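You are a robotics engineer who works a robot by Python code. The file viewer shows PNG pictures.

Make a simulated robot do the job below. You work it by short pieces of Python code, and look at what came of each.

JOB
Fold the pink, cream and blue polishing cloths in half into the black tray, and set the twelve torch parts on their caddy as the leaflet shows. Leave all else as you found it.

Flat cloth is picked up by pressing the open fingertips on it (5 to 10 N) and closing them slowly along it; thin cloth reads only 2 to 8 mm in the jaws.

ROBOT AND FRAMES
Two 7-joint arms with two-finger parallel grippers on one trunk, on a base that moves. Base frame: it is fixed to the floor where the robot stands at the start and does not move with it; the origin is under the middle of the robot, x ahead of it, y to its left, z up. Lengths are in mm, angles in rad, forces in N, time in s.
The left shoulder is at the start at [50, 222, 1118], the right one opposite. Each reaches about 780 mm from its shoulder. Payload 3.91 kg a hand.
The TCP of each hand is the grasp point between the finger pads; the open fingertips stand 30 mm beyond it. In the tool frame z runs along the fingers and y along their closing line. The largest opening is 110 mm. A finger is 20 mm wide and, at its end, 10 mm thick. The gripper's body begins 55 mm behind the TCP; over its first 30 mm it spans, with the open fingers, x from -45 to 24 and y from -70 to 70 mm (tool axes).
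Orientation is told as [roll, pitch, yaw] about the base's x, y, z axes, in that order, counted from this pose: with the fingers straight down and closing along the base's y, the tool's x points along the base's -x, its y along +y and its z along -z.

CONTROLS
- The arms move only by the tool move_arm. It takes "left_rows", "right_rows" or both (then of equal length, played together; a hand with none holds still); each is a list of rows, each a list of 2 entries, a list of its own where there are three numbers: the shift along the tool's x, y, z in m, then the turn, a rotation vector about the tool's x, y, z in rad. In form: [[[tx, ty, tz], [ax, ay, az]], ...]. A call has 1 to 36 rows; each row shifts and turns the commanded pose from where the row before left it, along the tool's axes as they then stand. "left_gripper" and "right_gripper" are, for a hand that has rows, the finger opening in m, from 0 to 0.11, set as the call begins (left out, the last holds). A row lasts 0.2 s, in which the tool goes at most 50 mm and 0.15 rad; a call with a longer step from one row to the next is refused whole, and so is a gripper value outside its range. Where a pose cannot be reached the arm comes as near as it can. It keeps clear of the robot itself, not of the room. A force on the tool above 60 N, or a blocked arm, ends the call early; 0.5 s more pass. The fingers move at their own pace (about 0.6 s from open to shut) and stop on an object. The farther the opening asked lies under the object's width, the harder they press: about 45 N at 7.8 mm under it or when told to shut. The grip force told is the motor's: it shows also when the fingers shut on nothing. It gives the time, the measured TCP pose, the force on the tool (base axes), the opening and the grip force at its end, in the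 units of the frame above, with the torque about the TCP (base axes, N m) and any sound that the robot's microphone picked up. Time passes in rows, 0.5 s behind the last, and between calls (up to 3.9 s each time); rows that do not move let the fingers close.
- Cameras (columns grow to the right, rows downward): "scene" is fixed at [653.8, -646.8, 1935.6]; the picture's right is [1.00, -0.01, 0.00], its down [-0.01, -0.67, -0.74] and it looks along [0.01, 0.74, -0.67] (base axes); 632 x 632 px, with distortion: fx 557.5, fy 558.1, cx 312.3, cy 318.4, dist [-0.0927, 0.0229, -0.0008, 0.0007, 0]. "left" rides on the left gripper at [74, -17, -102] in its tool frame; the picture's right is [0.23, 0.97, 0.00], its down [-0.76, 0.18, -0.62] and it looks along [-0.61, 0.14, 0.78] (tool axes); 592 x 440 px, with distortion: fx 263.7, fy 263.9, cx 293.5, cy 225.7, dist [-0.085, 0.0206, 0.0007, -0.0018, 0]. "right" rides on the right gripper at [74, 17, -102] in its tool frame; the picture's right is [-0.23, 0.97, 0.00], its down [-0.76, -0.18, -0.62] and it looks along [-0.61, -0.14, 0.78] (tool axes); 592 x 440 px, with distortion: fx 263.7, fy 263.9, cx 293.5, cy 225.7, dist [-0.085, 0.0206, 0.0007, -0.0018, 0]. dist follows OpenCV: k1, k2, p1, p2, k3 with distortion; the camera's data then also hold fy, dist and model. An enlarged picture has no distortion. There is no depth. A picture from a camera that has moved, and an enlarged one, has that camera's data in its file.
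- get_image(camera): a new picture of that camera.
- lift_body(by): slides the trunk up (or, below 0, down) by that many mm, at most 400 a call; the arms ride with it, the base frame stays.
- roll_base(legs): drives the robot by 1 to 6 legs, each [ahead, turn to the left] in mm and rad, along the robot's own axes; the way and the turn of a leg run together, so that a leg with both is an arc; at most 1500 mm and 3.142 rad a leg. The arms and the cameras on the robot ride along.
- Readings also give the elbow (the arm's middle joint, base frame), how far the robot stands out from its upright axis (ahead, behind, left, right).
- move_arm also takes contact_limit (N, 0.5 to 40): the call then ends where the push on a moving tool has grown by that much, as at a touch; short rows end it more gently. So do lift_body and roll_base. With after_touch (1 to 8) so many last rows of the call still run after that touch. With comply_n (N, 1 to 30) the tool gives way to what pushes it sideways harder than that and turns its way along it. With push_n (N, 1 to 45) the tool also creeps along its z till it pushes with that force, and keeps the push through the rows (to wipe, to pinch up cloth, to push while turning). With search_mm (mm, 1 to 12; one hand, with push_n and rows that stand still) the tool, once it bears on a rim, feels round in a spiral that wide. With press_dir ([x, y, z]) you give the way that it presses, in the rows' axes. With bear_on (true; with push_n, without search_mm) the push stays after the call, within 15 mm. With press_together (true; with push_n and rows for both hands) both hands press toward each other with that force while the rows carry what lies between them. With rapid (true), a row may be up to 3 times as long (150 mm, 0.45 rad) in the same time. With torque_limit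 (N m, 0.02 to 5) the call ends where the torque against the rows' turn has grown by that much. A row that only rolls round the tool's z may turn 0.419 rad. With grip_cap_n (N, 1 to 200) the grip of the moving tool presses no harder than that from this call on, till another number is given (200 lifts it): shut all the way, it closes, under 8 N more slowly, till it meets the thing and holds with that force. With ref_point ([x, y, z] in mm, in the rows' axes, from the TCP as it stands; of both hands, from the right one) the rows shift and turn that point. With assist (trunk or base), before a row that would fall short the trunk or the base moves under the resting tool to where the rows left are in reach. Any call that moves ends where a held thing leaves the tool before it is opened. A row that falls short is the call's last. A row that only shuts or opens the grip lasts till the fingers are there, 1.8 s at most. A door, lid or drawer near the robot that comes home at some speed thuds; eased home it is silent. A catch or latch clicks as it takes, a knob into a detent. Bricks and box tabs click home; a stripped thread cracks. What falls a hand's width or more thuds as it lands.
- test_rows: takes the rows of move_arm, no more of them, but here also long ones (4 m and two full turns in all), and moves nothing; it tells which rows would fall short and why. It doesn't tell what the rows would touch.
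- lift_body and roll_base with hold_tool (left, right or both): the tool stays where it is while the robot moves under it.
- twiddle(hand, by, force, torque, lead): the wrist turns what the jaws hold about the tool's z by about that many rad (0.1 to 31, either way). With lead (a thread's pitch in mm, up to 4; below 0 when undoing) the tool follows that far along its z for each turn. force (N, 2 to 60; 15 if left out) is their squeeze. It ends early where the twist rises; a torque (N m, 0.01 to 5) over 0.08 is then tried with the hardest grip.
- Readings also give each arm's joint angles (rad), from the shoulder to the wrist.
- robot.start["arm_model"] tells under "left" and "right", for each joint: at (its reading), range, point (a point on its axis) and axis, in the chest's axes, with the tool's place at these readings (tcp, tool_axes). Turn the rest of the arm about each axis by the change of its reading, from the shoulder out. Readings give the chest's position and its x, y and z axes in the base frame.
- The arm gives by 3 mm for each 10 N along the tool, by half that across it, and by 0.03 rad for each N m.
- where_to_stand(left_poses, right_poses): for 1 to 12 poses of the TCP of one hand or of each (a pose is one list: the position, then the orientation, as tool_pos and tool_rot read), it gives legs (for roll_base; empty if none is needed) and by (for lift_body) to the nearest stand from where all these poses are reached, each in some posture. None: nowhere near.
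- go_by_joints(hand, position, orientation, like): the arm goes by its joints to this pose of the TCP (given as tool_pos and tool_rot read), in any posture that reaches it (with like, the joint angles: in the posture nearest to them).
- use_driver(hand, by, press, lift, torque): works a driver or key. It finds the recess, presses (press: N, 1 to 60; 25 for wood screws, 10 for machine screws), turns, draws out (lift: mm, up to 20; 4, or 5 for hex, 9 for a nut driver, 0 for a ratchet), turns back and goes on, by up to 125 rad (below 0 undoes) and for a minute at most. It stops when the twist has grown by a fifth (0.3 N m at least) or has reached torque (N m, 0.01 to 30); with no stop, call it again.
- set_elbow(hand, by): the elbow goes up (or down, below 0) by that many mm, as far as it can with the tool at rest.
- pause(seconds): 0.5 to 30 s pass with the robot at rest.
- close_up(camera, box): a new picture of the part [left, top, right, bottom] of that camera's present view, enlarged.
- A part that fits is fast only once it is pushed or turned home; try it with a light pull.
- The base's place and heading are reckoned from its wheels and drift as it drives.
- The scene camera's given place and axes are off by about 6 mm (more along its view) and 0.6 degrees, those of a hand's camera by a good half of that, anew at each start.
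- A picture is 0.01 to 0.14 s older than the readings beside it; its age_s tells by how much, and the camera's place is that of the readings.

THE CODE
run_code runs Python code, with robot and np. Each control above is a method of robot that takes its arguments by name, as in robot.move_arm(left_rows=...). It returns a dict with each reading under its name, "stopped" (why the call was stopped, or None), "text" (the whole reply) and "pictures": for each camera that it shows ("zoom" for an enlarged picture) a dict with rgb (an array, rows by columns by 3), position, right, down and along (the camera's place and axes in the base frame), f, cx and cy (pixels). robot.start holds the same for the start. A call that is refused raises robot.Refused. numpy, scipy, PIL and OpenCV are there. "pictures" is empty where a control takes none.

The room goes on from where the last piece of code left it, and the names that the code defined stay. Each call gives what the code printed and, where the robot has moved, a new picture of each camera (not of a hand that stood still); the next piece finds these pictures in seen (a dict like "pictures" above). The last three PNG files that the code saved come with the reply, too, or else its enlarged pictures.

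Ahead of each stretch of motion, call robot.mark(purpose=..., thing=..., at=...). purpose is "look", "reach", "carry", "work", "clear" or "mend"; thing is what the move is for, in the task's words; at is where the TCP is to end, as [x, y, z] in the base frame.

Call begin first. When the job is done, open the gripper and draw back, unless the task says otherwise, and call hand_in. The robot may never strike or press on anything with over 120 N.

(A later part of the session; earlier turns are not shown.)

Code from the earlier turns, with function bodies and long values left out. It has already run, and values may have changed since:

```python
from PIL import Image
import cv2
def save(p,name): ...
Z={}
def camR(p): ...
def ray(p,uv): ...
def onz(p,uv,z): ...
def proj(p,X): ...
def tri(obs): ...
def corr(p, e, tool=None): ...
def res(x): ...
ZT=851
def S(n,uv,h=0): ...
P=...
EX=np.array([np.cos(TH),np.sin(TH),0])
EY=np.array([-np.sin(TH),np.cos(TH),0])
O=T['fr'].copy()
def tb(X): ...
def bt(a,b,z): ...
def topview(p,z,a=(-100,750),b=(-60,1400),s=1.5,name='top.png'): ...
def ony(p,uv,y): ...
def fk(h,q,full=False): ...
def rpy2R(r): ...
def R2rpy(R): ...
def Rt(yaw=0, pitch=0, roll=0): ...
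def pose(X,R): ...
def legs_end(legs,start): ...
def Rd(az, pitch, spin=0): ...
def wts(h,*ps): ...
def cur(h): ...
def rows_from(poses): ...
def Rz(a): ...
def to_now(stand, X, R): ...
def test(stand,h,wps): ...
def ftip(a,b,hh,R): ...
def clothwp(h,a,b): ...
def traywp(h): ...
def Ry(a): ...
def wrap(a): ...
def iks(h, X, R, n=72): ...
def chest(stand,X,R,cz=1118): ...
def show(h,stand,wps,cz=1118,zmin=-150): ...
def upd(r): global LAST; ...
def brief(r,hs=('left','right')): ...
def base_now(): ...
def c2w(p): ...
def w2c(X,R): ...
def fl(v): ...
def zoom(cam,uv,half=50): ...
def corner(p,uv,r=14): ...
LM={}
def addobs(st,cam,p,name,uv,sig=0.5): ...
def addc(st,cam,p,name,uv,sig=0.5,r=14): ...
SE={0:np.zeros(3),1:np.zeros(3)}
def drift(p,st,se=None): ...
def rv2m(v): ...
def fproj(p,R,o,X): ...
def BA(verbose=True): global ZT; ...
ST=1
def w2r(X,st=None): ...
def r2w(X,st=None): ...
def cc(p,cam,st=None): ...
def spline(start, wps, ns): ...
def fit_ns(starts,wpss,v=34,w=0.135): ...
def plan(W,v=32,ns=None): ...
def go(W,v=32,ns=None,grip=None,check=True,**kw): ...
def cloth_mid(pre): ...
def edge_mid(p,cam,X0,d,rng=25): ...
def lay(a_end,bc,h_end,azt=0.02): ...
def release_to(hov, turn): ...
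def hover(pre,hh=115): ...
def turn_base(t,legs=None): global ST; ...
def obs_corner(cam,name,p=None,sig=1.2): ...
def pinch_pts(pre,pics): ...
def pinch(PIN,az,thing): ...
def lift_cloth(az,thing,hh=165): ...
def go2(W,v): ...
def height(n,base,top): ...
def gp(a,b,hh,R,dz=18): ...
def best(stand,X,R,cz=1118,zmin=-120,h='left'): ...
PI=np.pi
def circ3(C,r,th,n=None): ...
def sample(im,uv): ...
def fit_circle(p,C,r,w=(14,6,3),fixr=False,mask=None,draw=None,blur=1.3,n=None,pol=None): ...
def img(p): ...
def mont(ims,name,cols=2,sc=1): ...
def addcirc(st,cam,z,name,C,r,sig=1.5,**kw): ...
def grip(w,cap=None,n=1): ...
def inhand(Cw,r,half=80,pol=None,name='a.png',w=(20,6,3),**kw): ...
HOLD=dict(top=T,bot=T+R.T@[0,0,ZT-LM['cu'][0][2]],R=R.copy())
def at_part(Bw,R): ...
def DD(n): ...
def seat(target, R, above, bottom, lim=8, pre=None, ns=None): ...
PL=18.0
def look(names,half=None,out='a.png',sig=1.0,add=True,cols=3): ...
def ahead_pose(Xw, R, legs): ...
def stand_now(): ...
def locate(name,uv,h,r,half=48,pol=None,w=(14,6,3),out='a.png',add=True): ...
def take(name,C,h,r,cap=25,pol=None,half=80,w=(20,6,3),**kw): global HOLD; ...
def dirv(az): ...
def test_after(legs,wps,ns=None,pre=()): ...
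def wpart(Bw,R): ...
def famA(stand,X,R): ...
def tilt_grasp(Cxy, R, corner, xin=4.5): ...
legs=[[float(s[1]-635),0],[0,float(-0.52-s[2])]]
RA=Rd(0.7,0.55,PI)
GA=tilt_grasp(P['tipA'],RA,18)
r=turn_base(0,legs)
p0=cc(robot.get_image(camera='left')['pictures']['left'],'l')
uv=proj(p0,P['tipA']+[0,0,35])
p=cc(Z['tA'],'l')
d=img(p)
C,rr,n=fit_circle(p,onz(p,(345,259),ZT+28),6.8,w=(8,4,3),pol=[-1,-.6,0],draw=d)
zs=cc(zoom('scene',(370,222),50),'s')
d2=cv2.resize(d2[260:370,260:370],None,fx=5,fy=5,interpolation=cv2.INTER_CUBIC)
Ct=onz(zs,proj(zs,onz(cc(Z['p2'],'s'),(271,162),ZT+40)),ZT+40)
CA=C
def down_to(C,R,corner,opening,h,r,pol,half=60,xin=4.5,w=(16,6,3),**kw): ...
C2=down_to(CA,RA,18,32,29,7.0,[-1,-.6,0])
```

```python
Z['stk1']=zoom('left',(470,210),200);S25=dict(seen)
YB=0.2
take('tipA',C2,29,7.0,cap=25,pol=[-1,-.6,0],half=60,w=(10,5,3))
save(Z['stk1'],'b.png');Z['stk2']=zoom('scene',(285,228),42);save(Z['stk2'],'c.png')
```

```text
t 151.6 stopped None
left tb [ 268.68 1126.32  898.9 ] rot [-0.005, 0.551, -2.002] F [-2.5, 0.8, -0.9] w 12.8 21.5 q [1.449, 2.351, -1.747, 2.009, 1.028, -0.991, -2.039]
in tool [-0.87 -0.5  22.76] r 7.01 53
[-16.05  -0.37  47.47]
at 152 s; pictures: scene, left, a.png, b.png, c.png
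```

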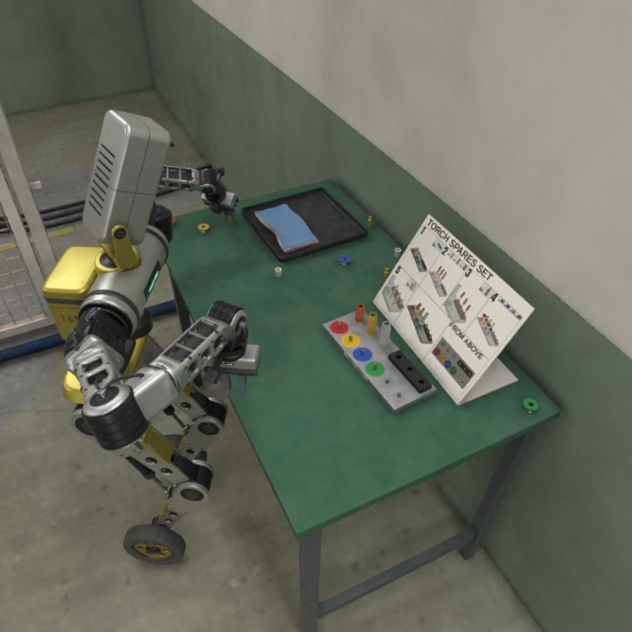

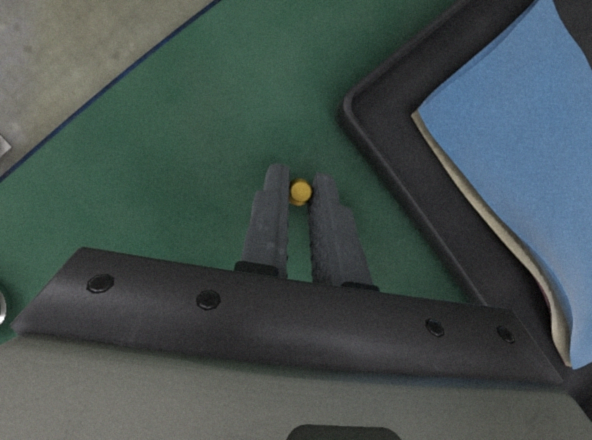

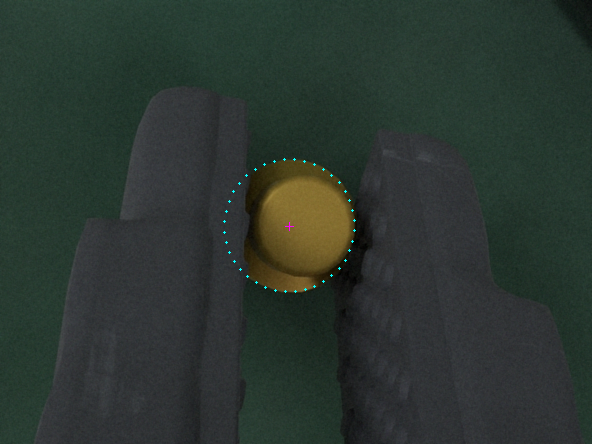

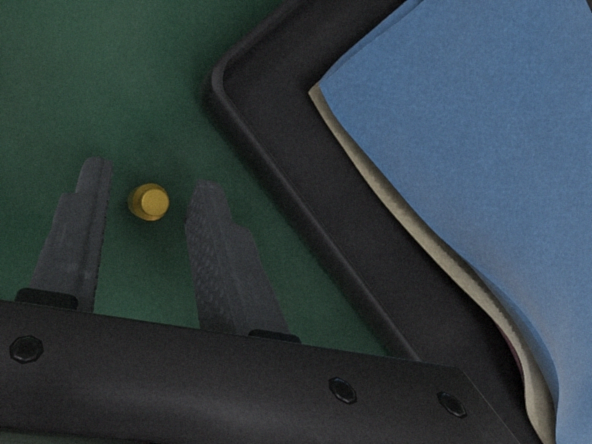

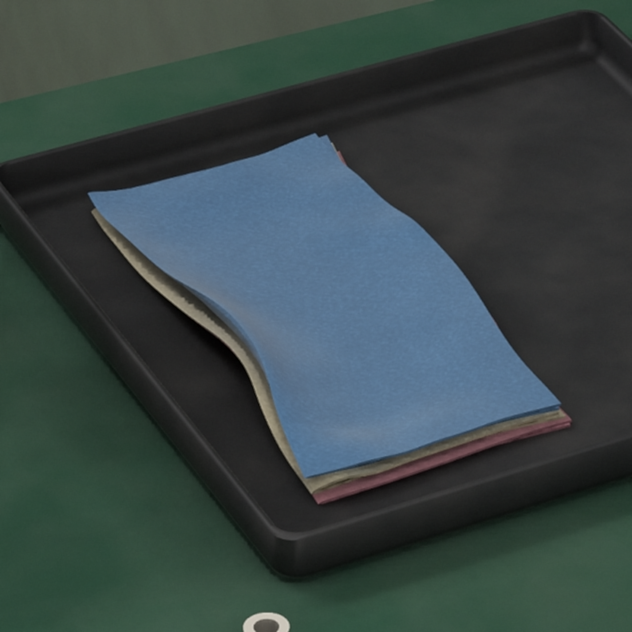

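```python
X,R=cur('left');RH=Rd(-0.5,0.55,PI);H=LM['h3'][0];s=stand_now();t=float(-1.05-s[2])
wps=[wpart(bt(370,420,ZT+130),Rd(-0.3,0.55,PI)),wpart(np.r_[H[:2],ZT+62]-28*dirv(-0.5),RH)]
print(test_after([[0,t]],wps+[wpart(np.r_[H[:2],ZT+15],RH)],pre=[(X+[0,0,110],R)]))
robot.mark(purpose='carry',thing='brass tip',at=fl(at_part(np.r_[H[:2],ZT+PL],RH)[0]))
r=go({'left':[(X+[0,0,110],R)]},ns=[4])
r=turn_base(t)
r=go({'left':[(w2r(a),b) for a,b in wps]},v=36)
Z['26']=zoom('left',(300,160),110);save(Z['26'],'a.png')
```

```text
every row is in reach
t 152.8 stopped None
left tb [ 268.45 1126.76 1008.9 ] rot [-0.005, 0.55, -2.002] F [-3.0, 0.8, -2.3] w 12.8 21.6 q [1.384, 2.4, -1.356, 2.012, 1.299, -1.243, -2.213]
stopped None stand 10 [-189.66  633.77    0.  ] heading -1.0435723061008237
t 158.9 stopped None
left tb [407.09 229.35 959.9 ] rot [-0.002, 0.548, 3.082] F [-1.0, 2.0, 0.4] w 12.8 21.8 q [1.374, 0.578, -1.176, 1.119, 0.829, -1.456, -2.138]
at 159 s; pictures: scene, right, left, a.png
```

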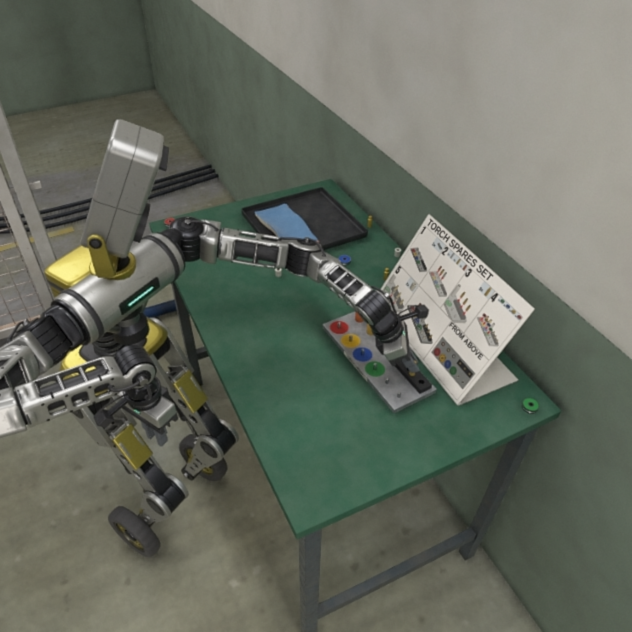

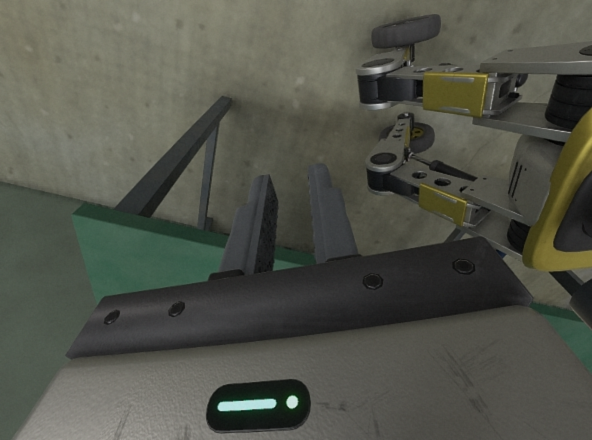

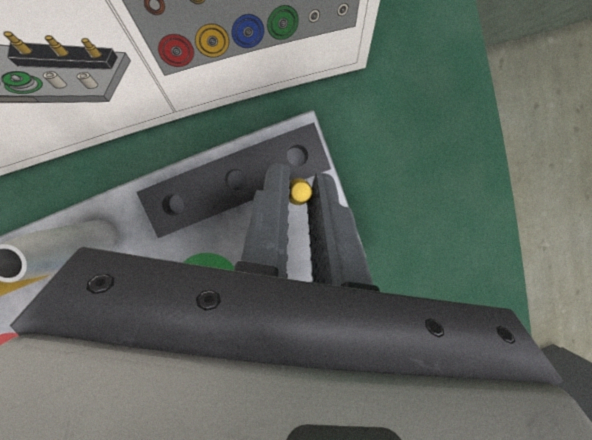

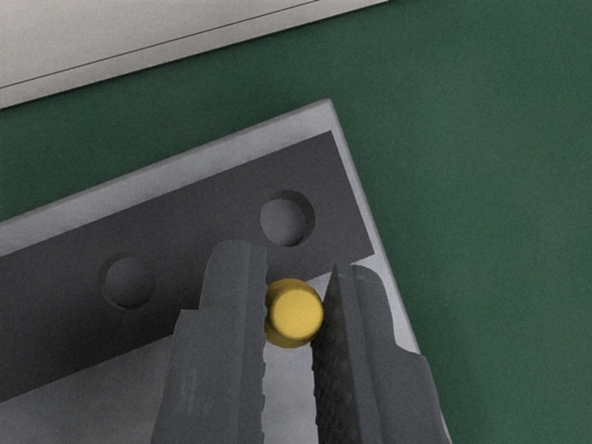

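```python
def stretch(d):
    lo,hi=np.percentile(d,[1,70]);return np.clip((d.astype(float)-lo)*200/(hi-lo),0,255).astype(np.uint8)
def hole(k,uv=None):
    p0=cc(robot.get_image(camera='left')['pictures']['left'],'l');C=LM[k][0] if uv is None else onz(p0,uv,LM[k][0][2])
    z=zoom('left',proj(p0,C),48);p=cc(z,'l');acc=np.asarray(z['rgb']).astype(float)
    for i in range(2):acc+=np.asarray(zoom('left',proj(p0,C),48)['rgb'])
    p['rgb']=acc/3;d=stretch(img(p));C,r,n=fit_circle(p,C,7.74,w=(9,5,3),fixr=True,blur=2)
    C,r,n=fit_circle(p,C,7.74,w=(3,),draw=d,blur=1.6);print(k,'d',(tb(C)-tb(LM[k][0]))[:2],'r %.2f'%r,n);return C,d,z
ds=[];HC={}
for k,uv in[('h3',(297,156)),('h2',(236,180)),('h1',(173,204))]:
    C,d,z=hole(k,uv);ds.append(d);HC[k]=C;addobs(ST,'l',z,k,proj(cc(z,'l'),C),1.0)
X,R=cur('left');T,z=inhand(r2w(X+R@HOLD['top']),7.0,pol=[-1,-.6,0],half=48,w=(6,3),fixr=True,name='b.png');print(HOLD['top'])
mont(ds+[np.array(Image.open('b.png'))],'a.png',2)
```

```text
h3 d [-1.96 -2.02] r 7.74 104
h2 d [-1.69 -2.05] r 7.80 100
h1 d [-1.63 -1.96] r 7.71 92
in tool [-0.85  0.05 22.77] r 7.00 32
[-0.87 -0.5  22.76]
at 159 s; pictures: b.png, a.png
```

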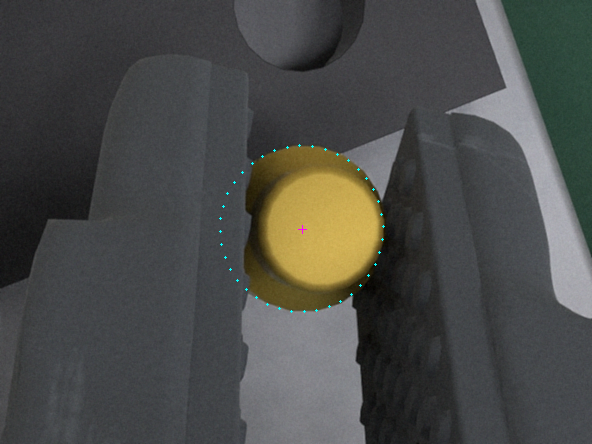

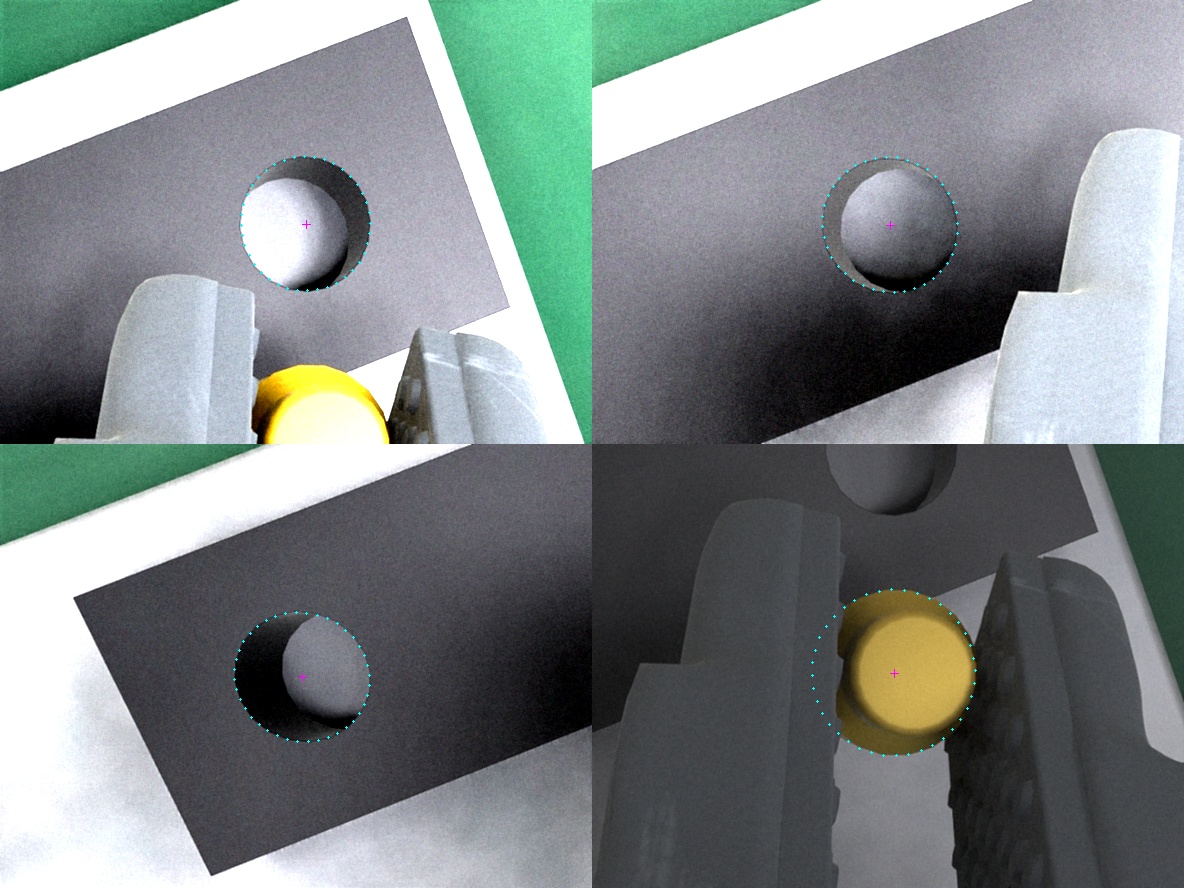

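```python
def neck(z=None):
    X,R=cur('left');up=R@HOLD['R'].T@[0,0,1.];Cw=r2w(X+R@HOLD['top']+11*up)
    p0=cc(robot.get_image(camera='left')['pictures']['left'],'l');z=zoom('left',proj(p0,Cw),48);p=cc(z,'l');d=img(p)
    C,r,n=fit_circle(p,Cw,4.6,w=(12,6,4),pol=[-1,-.8,0],draw=d);T=R.T@(w2r(C)-X-11*up);print('shoulder by neck',T,'r %.2f'%r,n);return T,d
T,d=neck();Image.fromarray(d).save('a.png')
```

```text
shoulder by neck [-0.8   0.25 22.8 ] r 4.41 107
at 159 s; pictures: a.png
```

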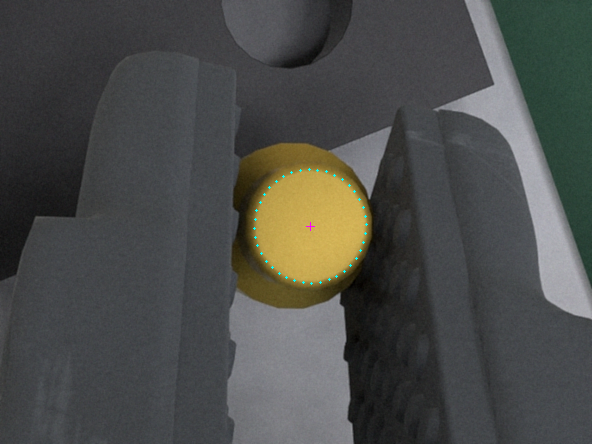

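```python
HOLD['top'][1]=0.2;HOLD['bot'][1]=0.2
BA(False)
def over_hole(k,R,refs):
    r=go({'left':[at_part(np.r_[LM[k][0][:2],ZT+38.5],R)]},v=14)
    return check_hole(k,refs)
def check_hole(k,refs):
    ds=[];es=[]
    for j in refs:
        C,d,z=hole(j);ds.append(d);es.append(C-LM[j][0])
    X,Rn=cur('left');B=r2w(X+Rn@HOLD['bot']);e=LM[k][0]+np.mean(es,0)-B;e[2]=0
    print('hole minus part',e@EX,e@EY,'underside',B[2]-ZT,'lean',(Rn@HOLD['R'].T@[0,0,1])[:2]*1000);mont(ds,'a.png',2,0.7);return e
for k in HC:print(k,tb(LM[k][0])-[0,0,ZT])
e=over_hole('h3',RH,['h1','h2'])
```

```text
h3 [435.64 205.46  33.79]
h2 [432.78 253.31  33.78]
h1 [429.84 301.22  33.73]
t 159.9 stopped None
left tb [429.83 214.07 937.2 ] rot [-0.002, 0.548, 3.084] F [-2.5, 0.4, 0.6] w 12.7 21.8 q [1.368, 0.501, -1.182, 0.913, 0.82, -1.344, -2.222]
h1 d [0.   0.07] r 7.72 85
h2 d [-0.08  0.15] r 7.71 92
hole minus part -0.17242853289212273 0.6560759097659773 underside 38.244831762424724 lean [3.14 2.38]
at 160 s; pictures: scene, left, a.png
```

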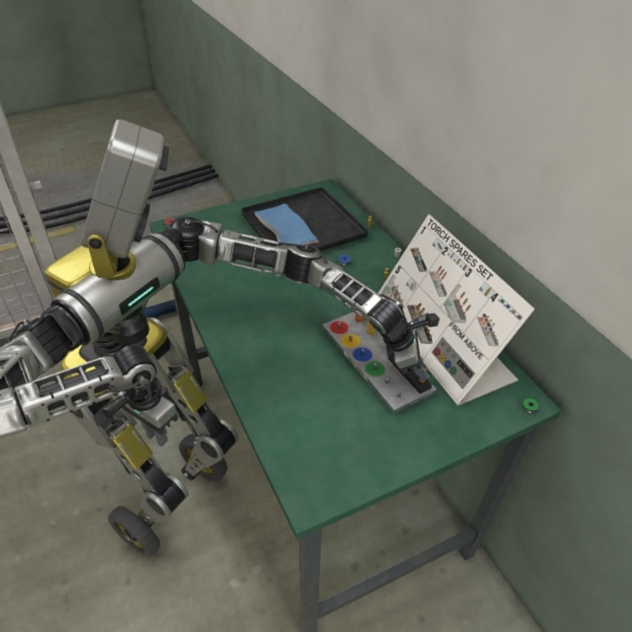

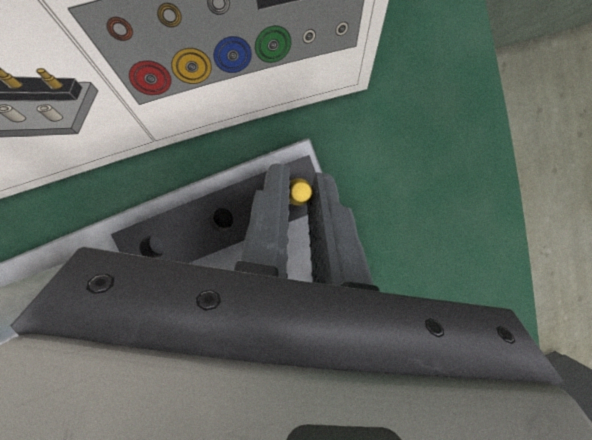

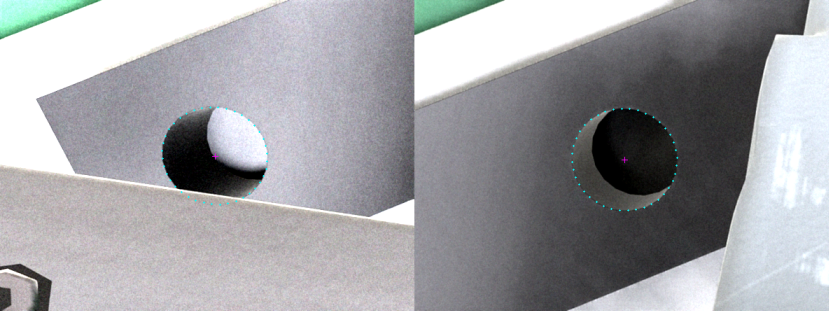

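```python
def sink(e,bottom=16,lim=5.5,step=3.0):
    X,R=cur('left');B=r2w(X+R@HOLD['bot']);dz=ZT+bottom-B[2];n=int(np.ceil(-dz/step))
    ps=[(X,R),(X+e+[0,0,-1],R)]+[(X+e+[0,0,-1+(dz+1)*(i+1)/n],R) for i in range(n)]
    r=upd(robot.move_arm(left_rows=rows_from(ps),contact_limit=lim));brief(r,['left'])
    X2,R2=cur('left');B2=r2w(X2+R2@HOLD['bot']);print('underside',B2[2]-ZT,'off',(B2-B-e)@EX,(B2-B-e)@EY);return B2[2]-ZT
u=sink(e)
T,d=neck();Image.fromarray(d).save('a.png');save(zoom('scene',(415,372),50),'c.png')
```

```text
t 161.9 stopped None
left tb [429.72 215.01 917.1 ] rot [0.0, 0.55, 3.084] F [-2.0, -0.3, 2.5] w 12.7 22.0 q [1.333, 0.501, -1.187, 0.911, 0.806, -1.307, -2.208]
underside 18.16724869027837 off 0.10735158775691352 0.15120512263679156
shoulder by neck [-0.9   0.27 22.75] r 4.41 109
at 162 s; pictures: scene, left, a.png, c.png
```

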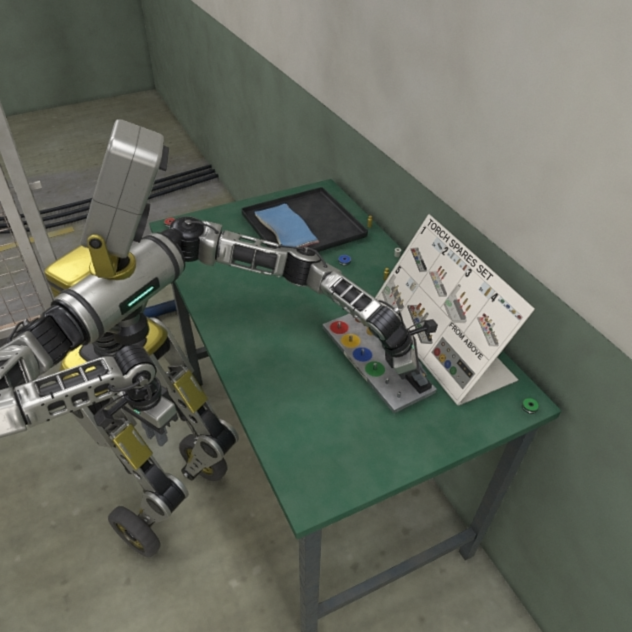

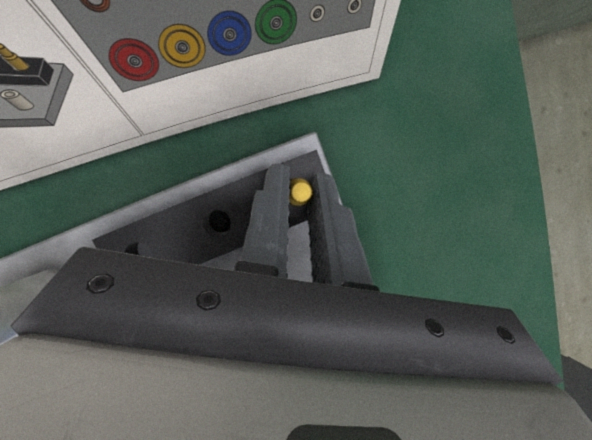

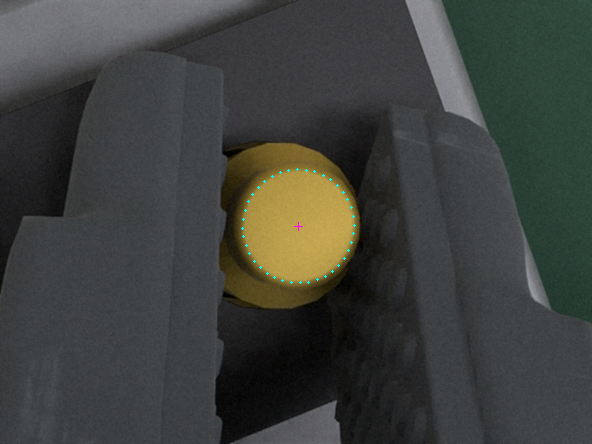

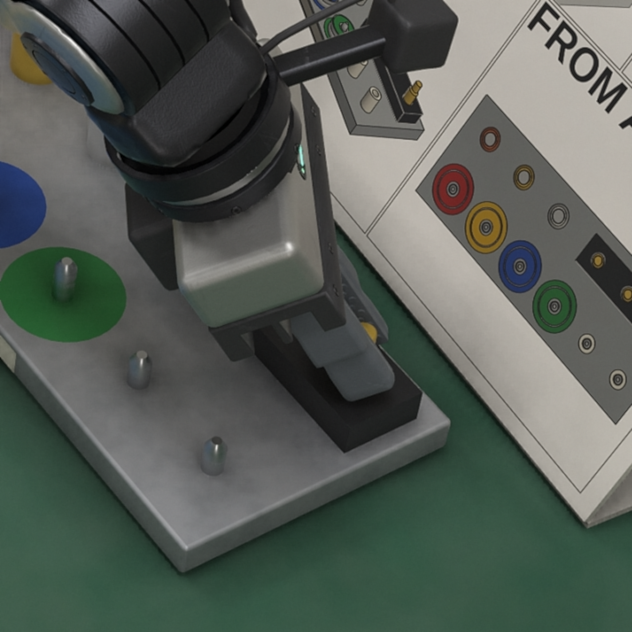

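```python
def boxpts(x,y,z,s=8):
    g=[np.linspace(a,b,max(2,int((b-a)/s)+1)) for a,b in(x,y,z)];Pp=np.stack(np.meshgrid(*g,indexing='ij'),-1).reshape(-1,3)
    on=np.zeros(len(Pp),bool)
    for i in range(3):on|=(Pp[:,i]==g[i][0])|(Pp[:,i]==g[i][-1])
    return Pp[on]
def handpts(w):
    f=[]
    for s in(1,-1):
        for t,z in((10,(10,30)),(15,(-20,10)),(20,(-55,-20))):f.append(boxpts((-10,10),(w/2,w/2+t),z,5)*[1,s,1])
    return np.vstack(f+[boxpts((-45,24),(-70,70),(-85,-55)),boxpts((-50,36),(-62,62),(-135,-85)),boxpts((-66,-35),(-32,32),(-128,-78)),boxpts((58,104),(-42,6),(-134,-92)),boxpts((-48,48),(-48,48),(-235,-135),16)])
CYL={'n1':(419,482,12.4,68),'n2':(422.5,424,12.4,84),'n3':(426,366,12.4,98),'h3':(435.6,205.5,7,58),'tipB':(697,893,7,40),'tipC':(594,620.5,7,40),'wA':(303,783.5,9.5,22),'wB':(694,710,9.5,22),'blue':(521,753,20,12),'red':(76,1208,20,12),'yellow':(171,1122,20,12),'green':(654,37,20,12)}
def clearance(poses,w=30,skip=(),thr=30,part=False):
    HP=handpts(w)
    if part:HP=np.vstack([HP,HOLD['bot']+(HOLD['R'].T@circ3([0,0,0],HOLD.get('ro',8),np.linspace(0,6.28,12)).T).T])
    out={}
    for i,(X,R) in enumerate(poses):
        Q=r2w(X)+HP@(Rz(SE[ST][2])@R).T-O;Q=np.c_[Q@EX,Q@EY,Q[:,2]-ZT];d={}
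        for k,(a,b,r,h) in CYL.items():
            if k not in skip:d[k]=np.hypot(np.maximum(np.hypot(Q[:,0]-a,Q[:,1]-b)-r,0),np.maximum(Q[:,2]-h,0)).min()
        u=np.array([155,260.]);L=np.linalg.norm(u);u/=L;q=np.c_[Q[:,0]-499,Q[:,2]];t=np.clip(q@u,0,L)
        d['leaflet']=np.hypot(np.linalg.norm(q-t[:,None]*u,axis=1),np.maximum(np.abs(Q[:,1]-335.5)-213,0)).min()
        d['wall']=(735-Q[:,0]).min();d['table']=Q[:,2].min()
        for k,(a0,a1,b0,b1,h) in dict(tray=(314,668,828,1178,24),caddy=(316,468,172,524,18),block=(412,456,184,324,34)).items():
            d[k]=np.linalg.norm(np.c_[np.maximum(np.maximum(a0-Q[:,0],Q[:,0]-a1),0),np.maximum(np.maximum(b0-Q[:,1],Q[:,1]-b1),0),np.maximum(Q[:,2]-h,0)],axis=1).min()
        for k in d:
            if k not in out or d[k]<out[k][0]:out[k]=(round(float(d[k]),1),i)
    return {k:v for k,v in out.items() if v[0]<thr}
def dry(wps,v=34,ns=None,start=None,**kw):
    s=start or cur('left');ns=ns or fit_ns([s],[wps],v);ps=spline(s,wps,[2*n for n in ns]);print('rows',sum(ns),'clear',clearance(ps,**kw))
    if start is None:print(robot.test_rows(left_rows=plan({'left':wps},v,ns)['left_rows'][:36])['text'])
X,R=cur('left');RBt=Rd(0.15,0.7,PI);GB=tilt_grasp(w2r(P['tipB']),RBt,18)
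wps=[(X+[0,0,45]-8*EX,R),(w2r(bt(400,330,ZT+160)),Rd(-0.35,0.58,PI)),(w2r(bt(500,680,ZT+160)),Rd(0,0.64,PI)),(GB+[0,0,75]-22*dirv(0.15),RBt)]
dry(wps+[(GB+[0,0,35],RBt),(GB,RBt)],w=28,skip=['tipB','h3'])
```

```text
rows 29 clear {'wall': (22.8, 58), 'table': (18.0, 58), 'tray': (12.6, 58), 'caddy': (18.2, 0), 'block': (2.2, 0)}
every row is in reach
at 162 s; pictures: scene
```

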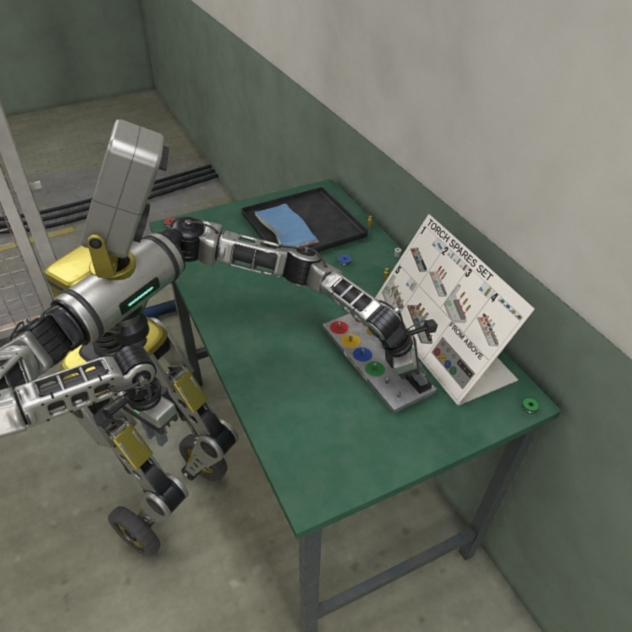

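```python
robot.mark(purpose='clear',thing='brass tip',at=fl(wps[0][0]))
r=grip(28)
robot.mark(purpose='reach',thing='brass tip behind the tray',at=fl(GB))
r=go({'left':wps},v=[22,36,40,36])
p0=cc(robot.get_image(camera='left')['pictures']['left'],'l');uv=proj(p0,P['tipB']+[0,0,35]);Z['tB']=zoom('left',uv,48);save(Z['tB'],'a.png');print(uv)
save(zoom('scene',(405,365),50),'c.png')
```

```text
t 162.5 stopped None
left tb [429.32 214.86 914.9 ] rot [0.0, 0.551, 3.091] F [-1.1, -0.1, 0.7] w 27.7 0.5 q [1.33, 0.499, -1.189, 0.911, 0.801, -1.306, -2.197]
t 168.0 stopped None
left tb [662.88 892.42 972.5 ] rot [0.0, 0.698, -2.548] F [-1.5, 0.6, -1.1] w 27.7 0.0 q [1.262, 1.829, -1.428, 0.951, 1.457, -0.834, -2.721]
[289.66 176.22]
at 168 s; pictures: scene, left, a.png, c.png
```

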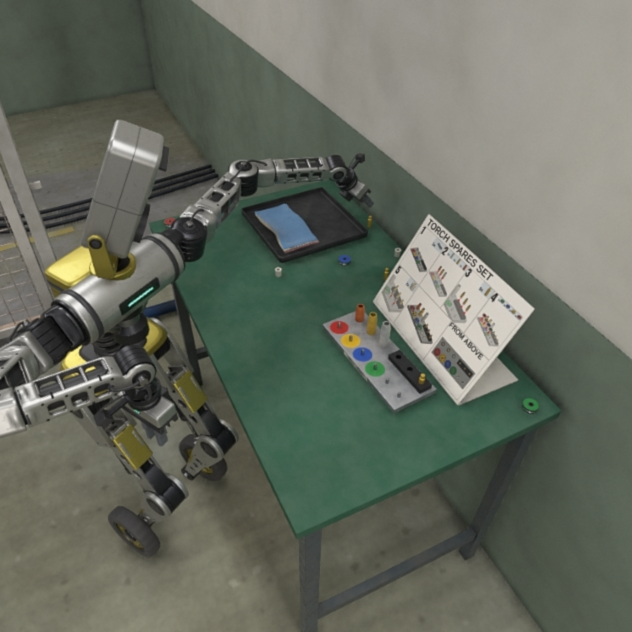

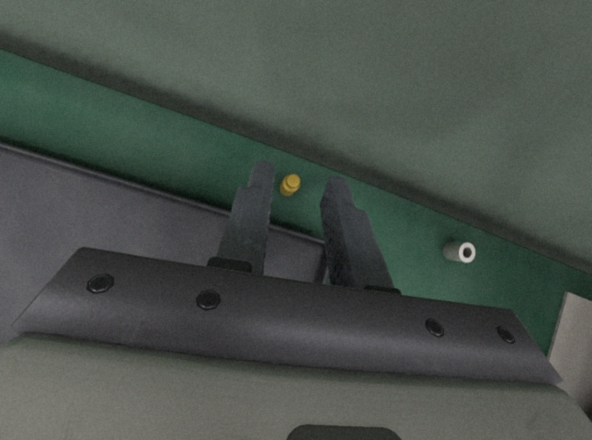

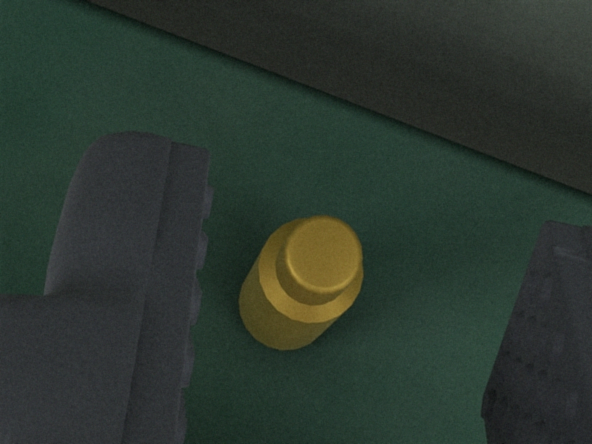

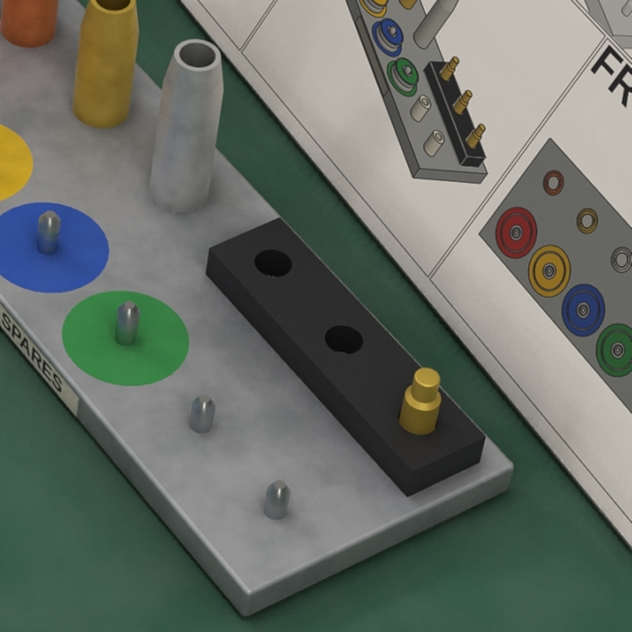

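```python
p=cc(Z['tB'],'l');d=img(p);C,rr,n=fit_circle(p,onz(p,(311,270),ZT+29),7.0,w=(6,4,3),pol=[-1,-.6,0],draw=d);print(tb(C),rr,n);Image.fromarray(d).save('b.png')
p0=cc(seen['left'],'l');print('tray far edge',[tb(onz(p0,uv,ZT+22)).round() for uv in[(100,166),(300,234)]],'table edge',[tb(onz(p0,uv,ZT)).round() for uv in[(100,88),(400,196)]])
print('wB',tb(onz(p0,(467,252),ZT+22)))
RBt=Rd(0.25,0.7,PI);GB=tilt_grasp(w2r(C),RBt,18);dry([(GB+[0,0,35],RBt),(GB,RBt)],w=28,skip=['tipB'])
C2=down_to(C,RBt,18,28,29,7.0,[-1,-.6,0],w=(10,5,3))
```

```text
[693.69 889.56 879.07] 7.0022066388845925 93
tray far edge [array([ 658., 1037.,  872.]), array([657., 869., 872.])] table edge [array([ 724., 1075.,  850.]), array([725., 781., 850.])]
wB [691.04 708.25 872.07]
rows 4 clear {'wall': (24.0, 8), 'table': (18.0, 8), 'tray': (8.9, 8)}
every row is in reach
t 169.7 stopped None
left tb [680.91 890.03 896.8 ] rot [-0.002, 0.705, -2.447] F [-1.6, 2.0, -0.9] w 27.7 0.1 q [1.166, 1.66, -1.651, 0.763, 1.588, -0.625, -2.583]
in tool [ 0.06 -0.31 23.33] moved [-0.13  0.16  0.  ] r 7.00 88
at 170 s; pictures: scene, left, b.png, a.png
```

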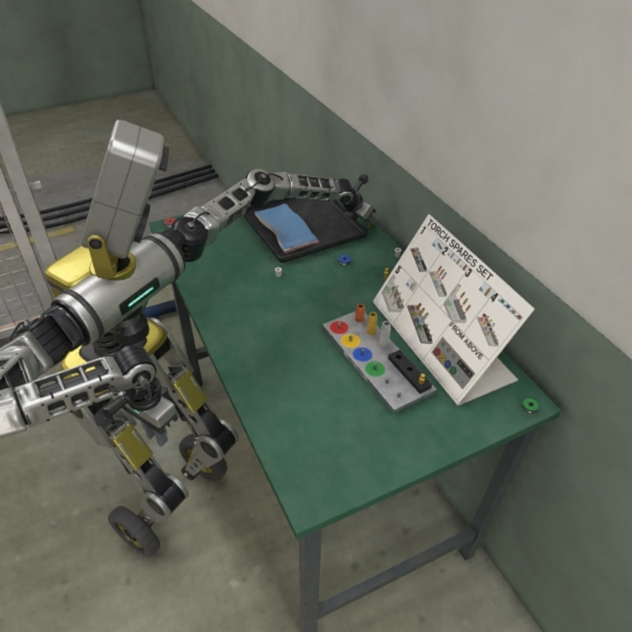

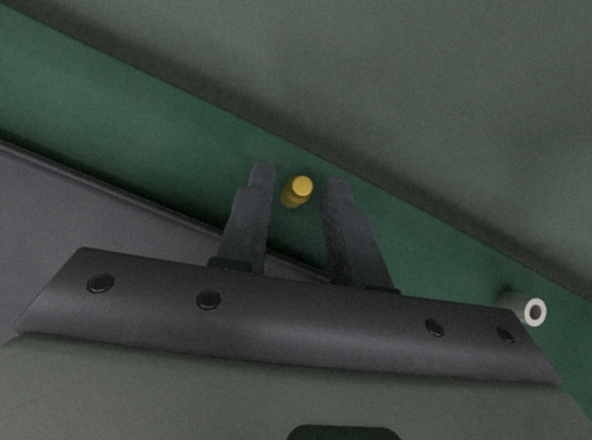

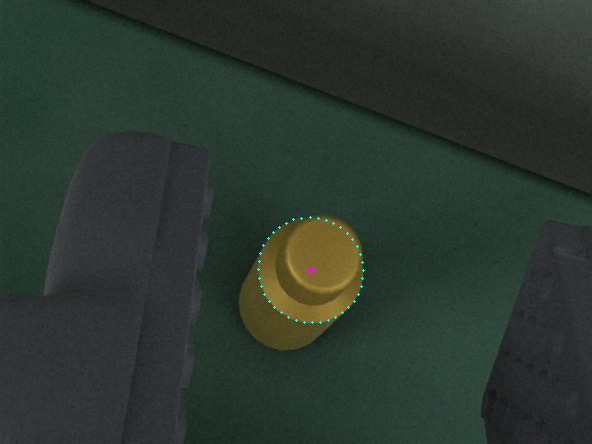

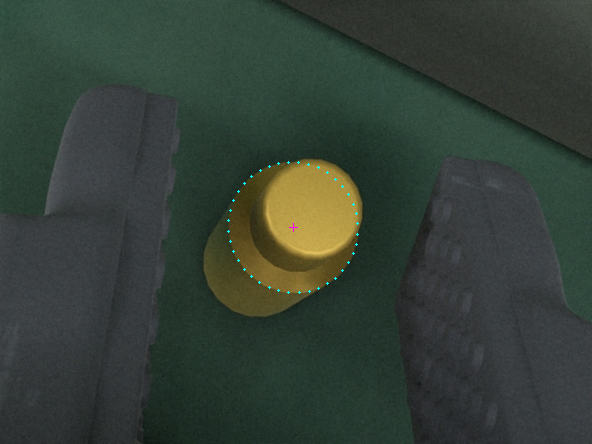

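```python
take('tipB',C2,29,7.0,cap=25,pol=[-1,-.6,0],half=60,w=(10,5,3),fixr=True)
T,d=neck();HOLD['top']=T;HOLD['bot']=T+HOLD['R'].T@[0,0,-29];HOLD['bot'][1]=HOLD['top'][1]=0.2;CYL.pop('tipB')
X,R=cur('left');RH=Rd(-0.3,0.7,PI);H=LM['h2'][0]
wps=[(X+[0,0,50]-8*EX,R),at_part(bt(530,700,ZT+115),Rd(0.05,0.7,PI)),at_part(bt(410,350,ZT+125),Rd(-0.25,0.7,PI)),at_part(np.r_[H[:2],ZT+66]-28*dirv(-0.3),RH)]
dry(wps+[at_part(np.r_[H[:2],ZT+39],RH),at_part(np.r_[H[:2],ZT+18],RH)],w=14,part=True)
```

```text
t 171.7 stopped None
left tb [681.17 890.34 896.9 ] rot [-0.002, 0.705, -2.447] F [-1.4, 2.0, -0.7] w 12.6 22.0 q [1.166, 1.658, -1.653, 0.757, 1.592, -0.625, -2.588]
in tool [-0.24  0.01 23.21] r 7.00 43
[-19.03   0.05  45.29]
shoulder by neck [-0.    0.1  23.41] r 4.75 83
rows 28 clear {'n3': (26.0, 56), 'h3': (21.4, 55), 'wall': (25.4, 0), 'table': (-0.0, 0), 'tray': (9.9, 0), 'caddy': (0.0, 56), 'block': (0.0, 55)}
every row is in reach
at 172 s; pictures: scene, left, a.png
```

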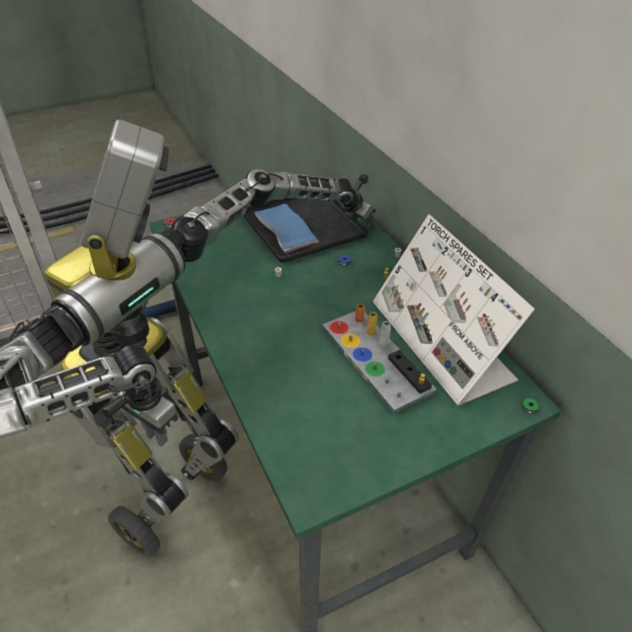

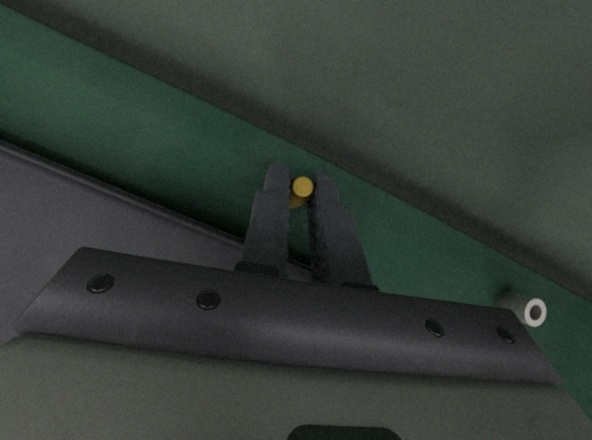

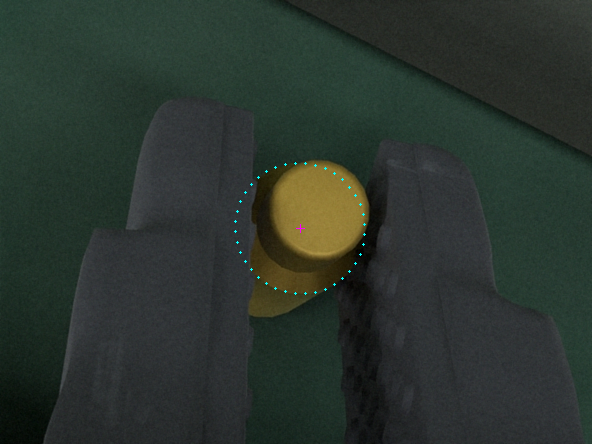

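```python
robot.mark(purpose='carry',thing='brass tip',at=fl(at_part(np.r_[H[:2],ZT+PL],RH)[0]))
r=go({'left':wps},v=[22,36,40,26])
ds=[];es=[]
for k in('h2','h1'):
    C,d,z=hole(k);ds.append(d);es.append(C-LM[k][0])
T,d=neck();mont(ds+[d],'b.png',3,0.7)
if np.linalg.norm(es[0])<2:
    r=go({'left':[at_part(np.r_[(LM['h2'][0]+es[0])[:2],ZT+38.5],RH)]},v=14)
    e=check_hole('h2',['h1']);print(es)
```

```text
t 177.1 stopped None
left tb [395.8  271.18 964.9 ] rot [0.01, 0.698, -2.99] F [-1.8, 1.0, -1.8] w 12.5 21.7 q [1.312, 0.693, -1.194, 1.426, 0.654, -1.6, -1.798]
h2 d [-0.11  0.15] r 7.78 75
h1 d [0.12 0.08] r 7.71 99
shoulder by neck [ 0.09  0.35 23.48] r 4.64 81
t 178.3 stopped None
left tb [421.65 261.73 935.7 ] rot [-0.002, 0.7, -2.999] F [-0.7, 1.1, -1.4] w 12.5 22.1 q [1.283, 0.66, -1.21, 1.283, 0.628, -1.484, -1.843]
h1 d [-0.1   0.24] r 7.69 77
hole minus part 0.357016734178317 0.1233229847997494 underside 38.7246698105954 lean [4.95 0.71]
[array([-0.16,  0.09,  0.  ]), array([0.07, 0.12, 0.  ])]
at 178 s; pictures: scene, left, b.png, a.png
```

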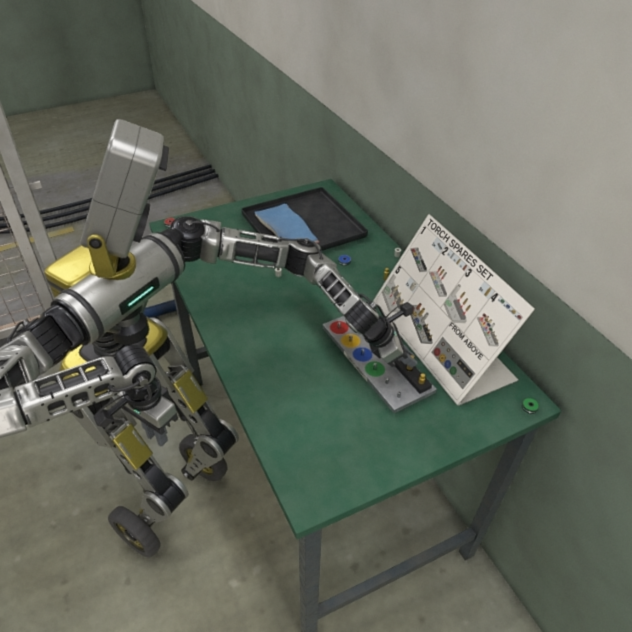

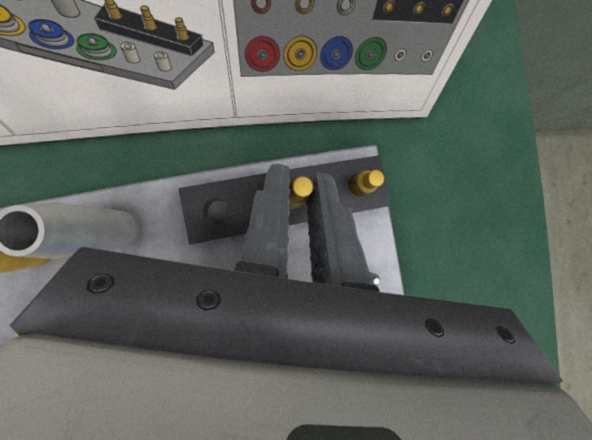

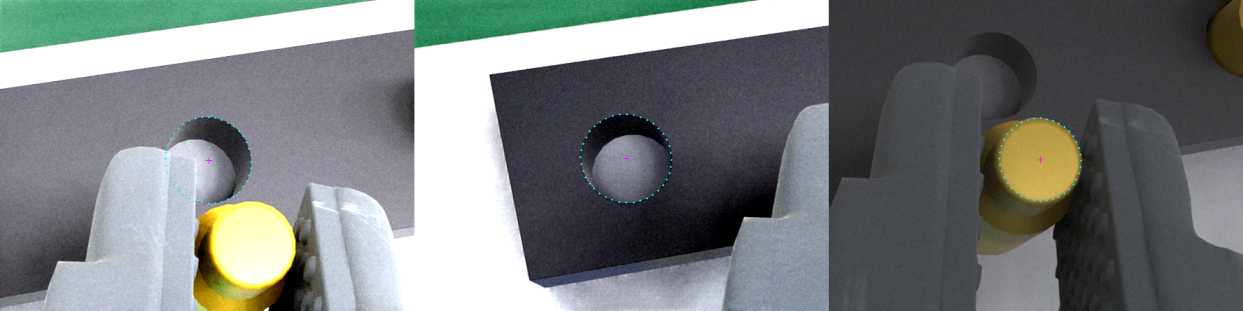

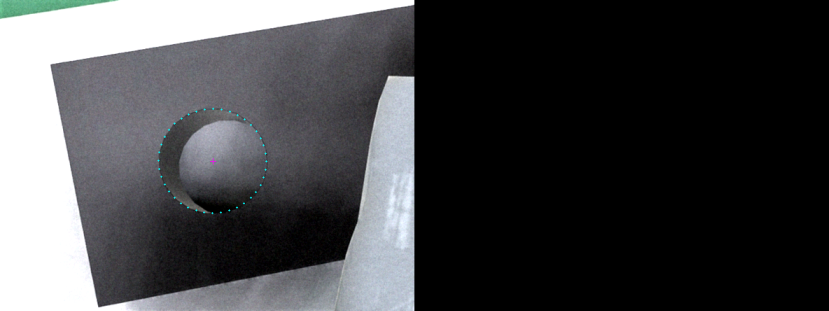

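```python
u=sink(e,bottom=17)
CYL['h2']=(432.8,253.3,7,58);P['tipC']=bt(592,619,ZT);CYL['wB']=(691,708,9.5,22)
X,R=cur('left');RC=Rd(-0.35,0.5,PI);GC=tilt_grasp(w2r(P['tipC']),RC,18)
wps=[(X+[0,0,50]-6*EX,R),(w2r(bt(410,350,ZT+160)),Rd(-0.3,0.62,PI)),(w2r(bt(480,590,ZT+155)),Rd(-0.33,0.54,PI)),(GC+[0,0,70]-20*dirv(-0.35),RC)]
dry(wps+[(GC+[0,0,32],RC),(GC,RC)],w=28,skip=['tipC','h2'],thr=40)
```

```text
t 180.3 stopped None
left tb [421.65 261.95 915.3 ] rot [0.0, 0.702, -2.997] F [-1.6, 1.7, 3.3] w 12.5 21.7 q [1.248, 0.656, -1.22, 1.272, 0.606, -1.447, -1.82]
underside 18.354862109504097 off -0.28929676499117163 0.01392289998103172
rows 20 clear {'n3': (26.2, 0), 'h3': (14.6, 1), 'leaflet': (13.3, 40), 'table': (18.0, 40), 'caddy': (17.9, 0), 'block': (1.9, 0)}
every row is in reach
at 180 s; pictures: scene, left
```

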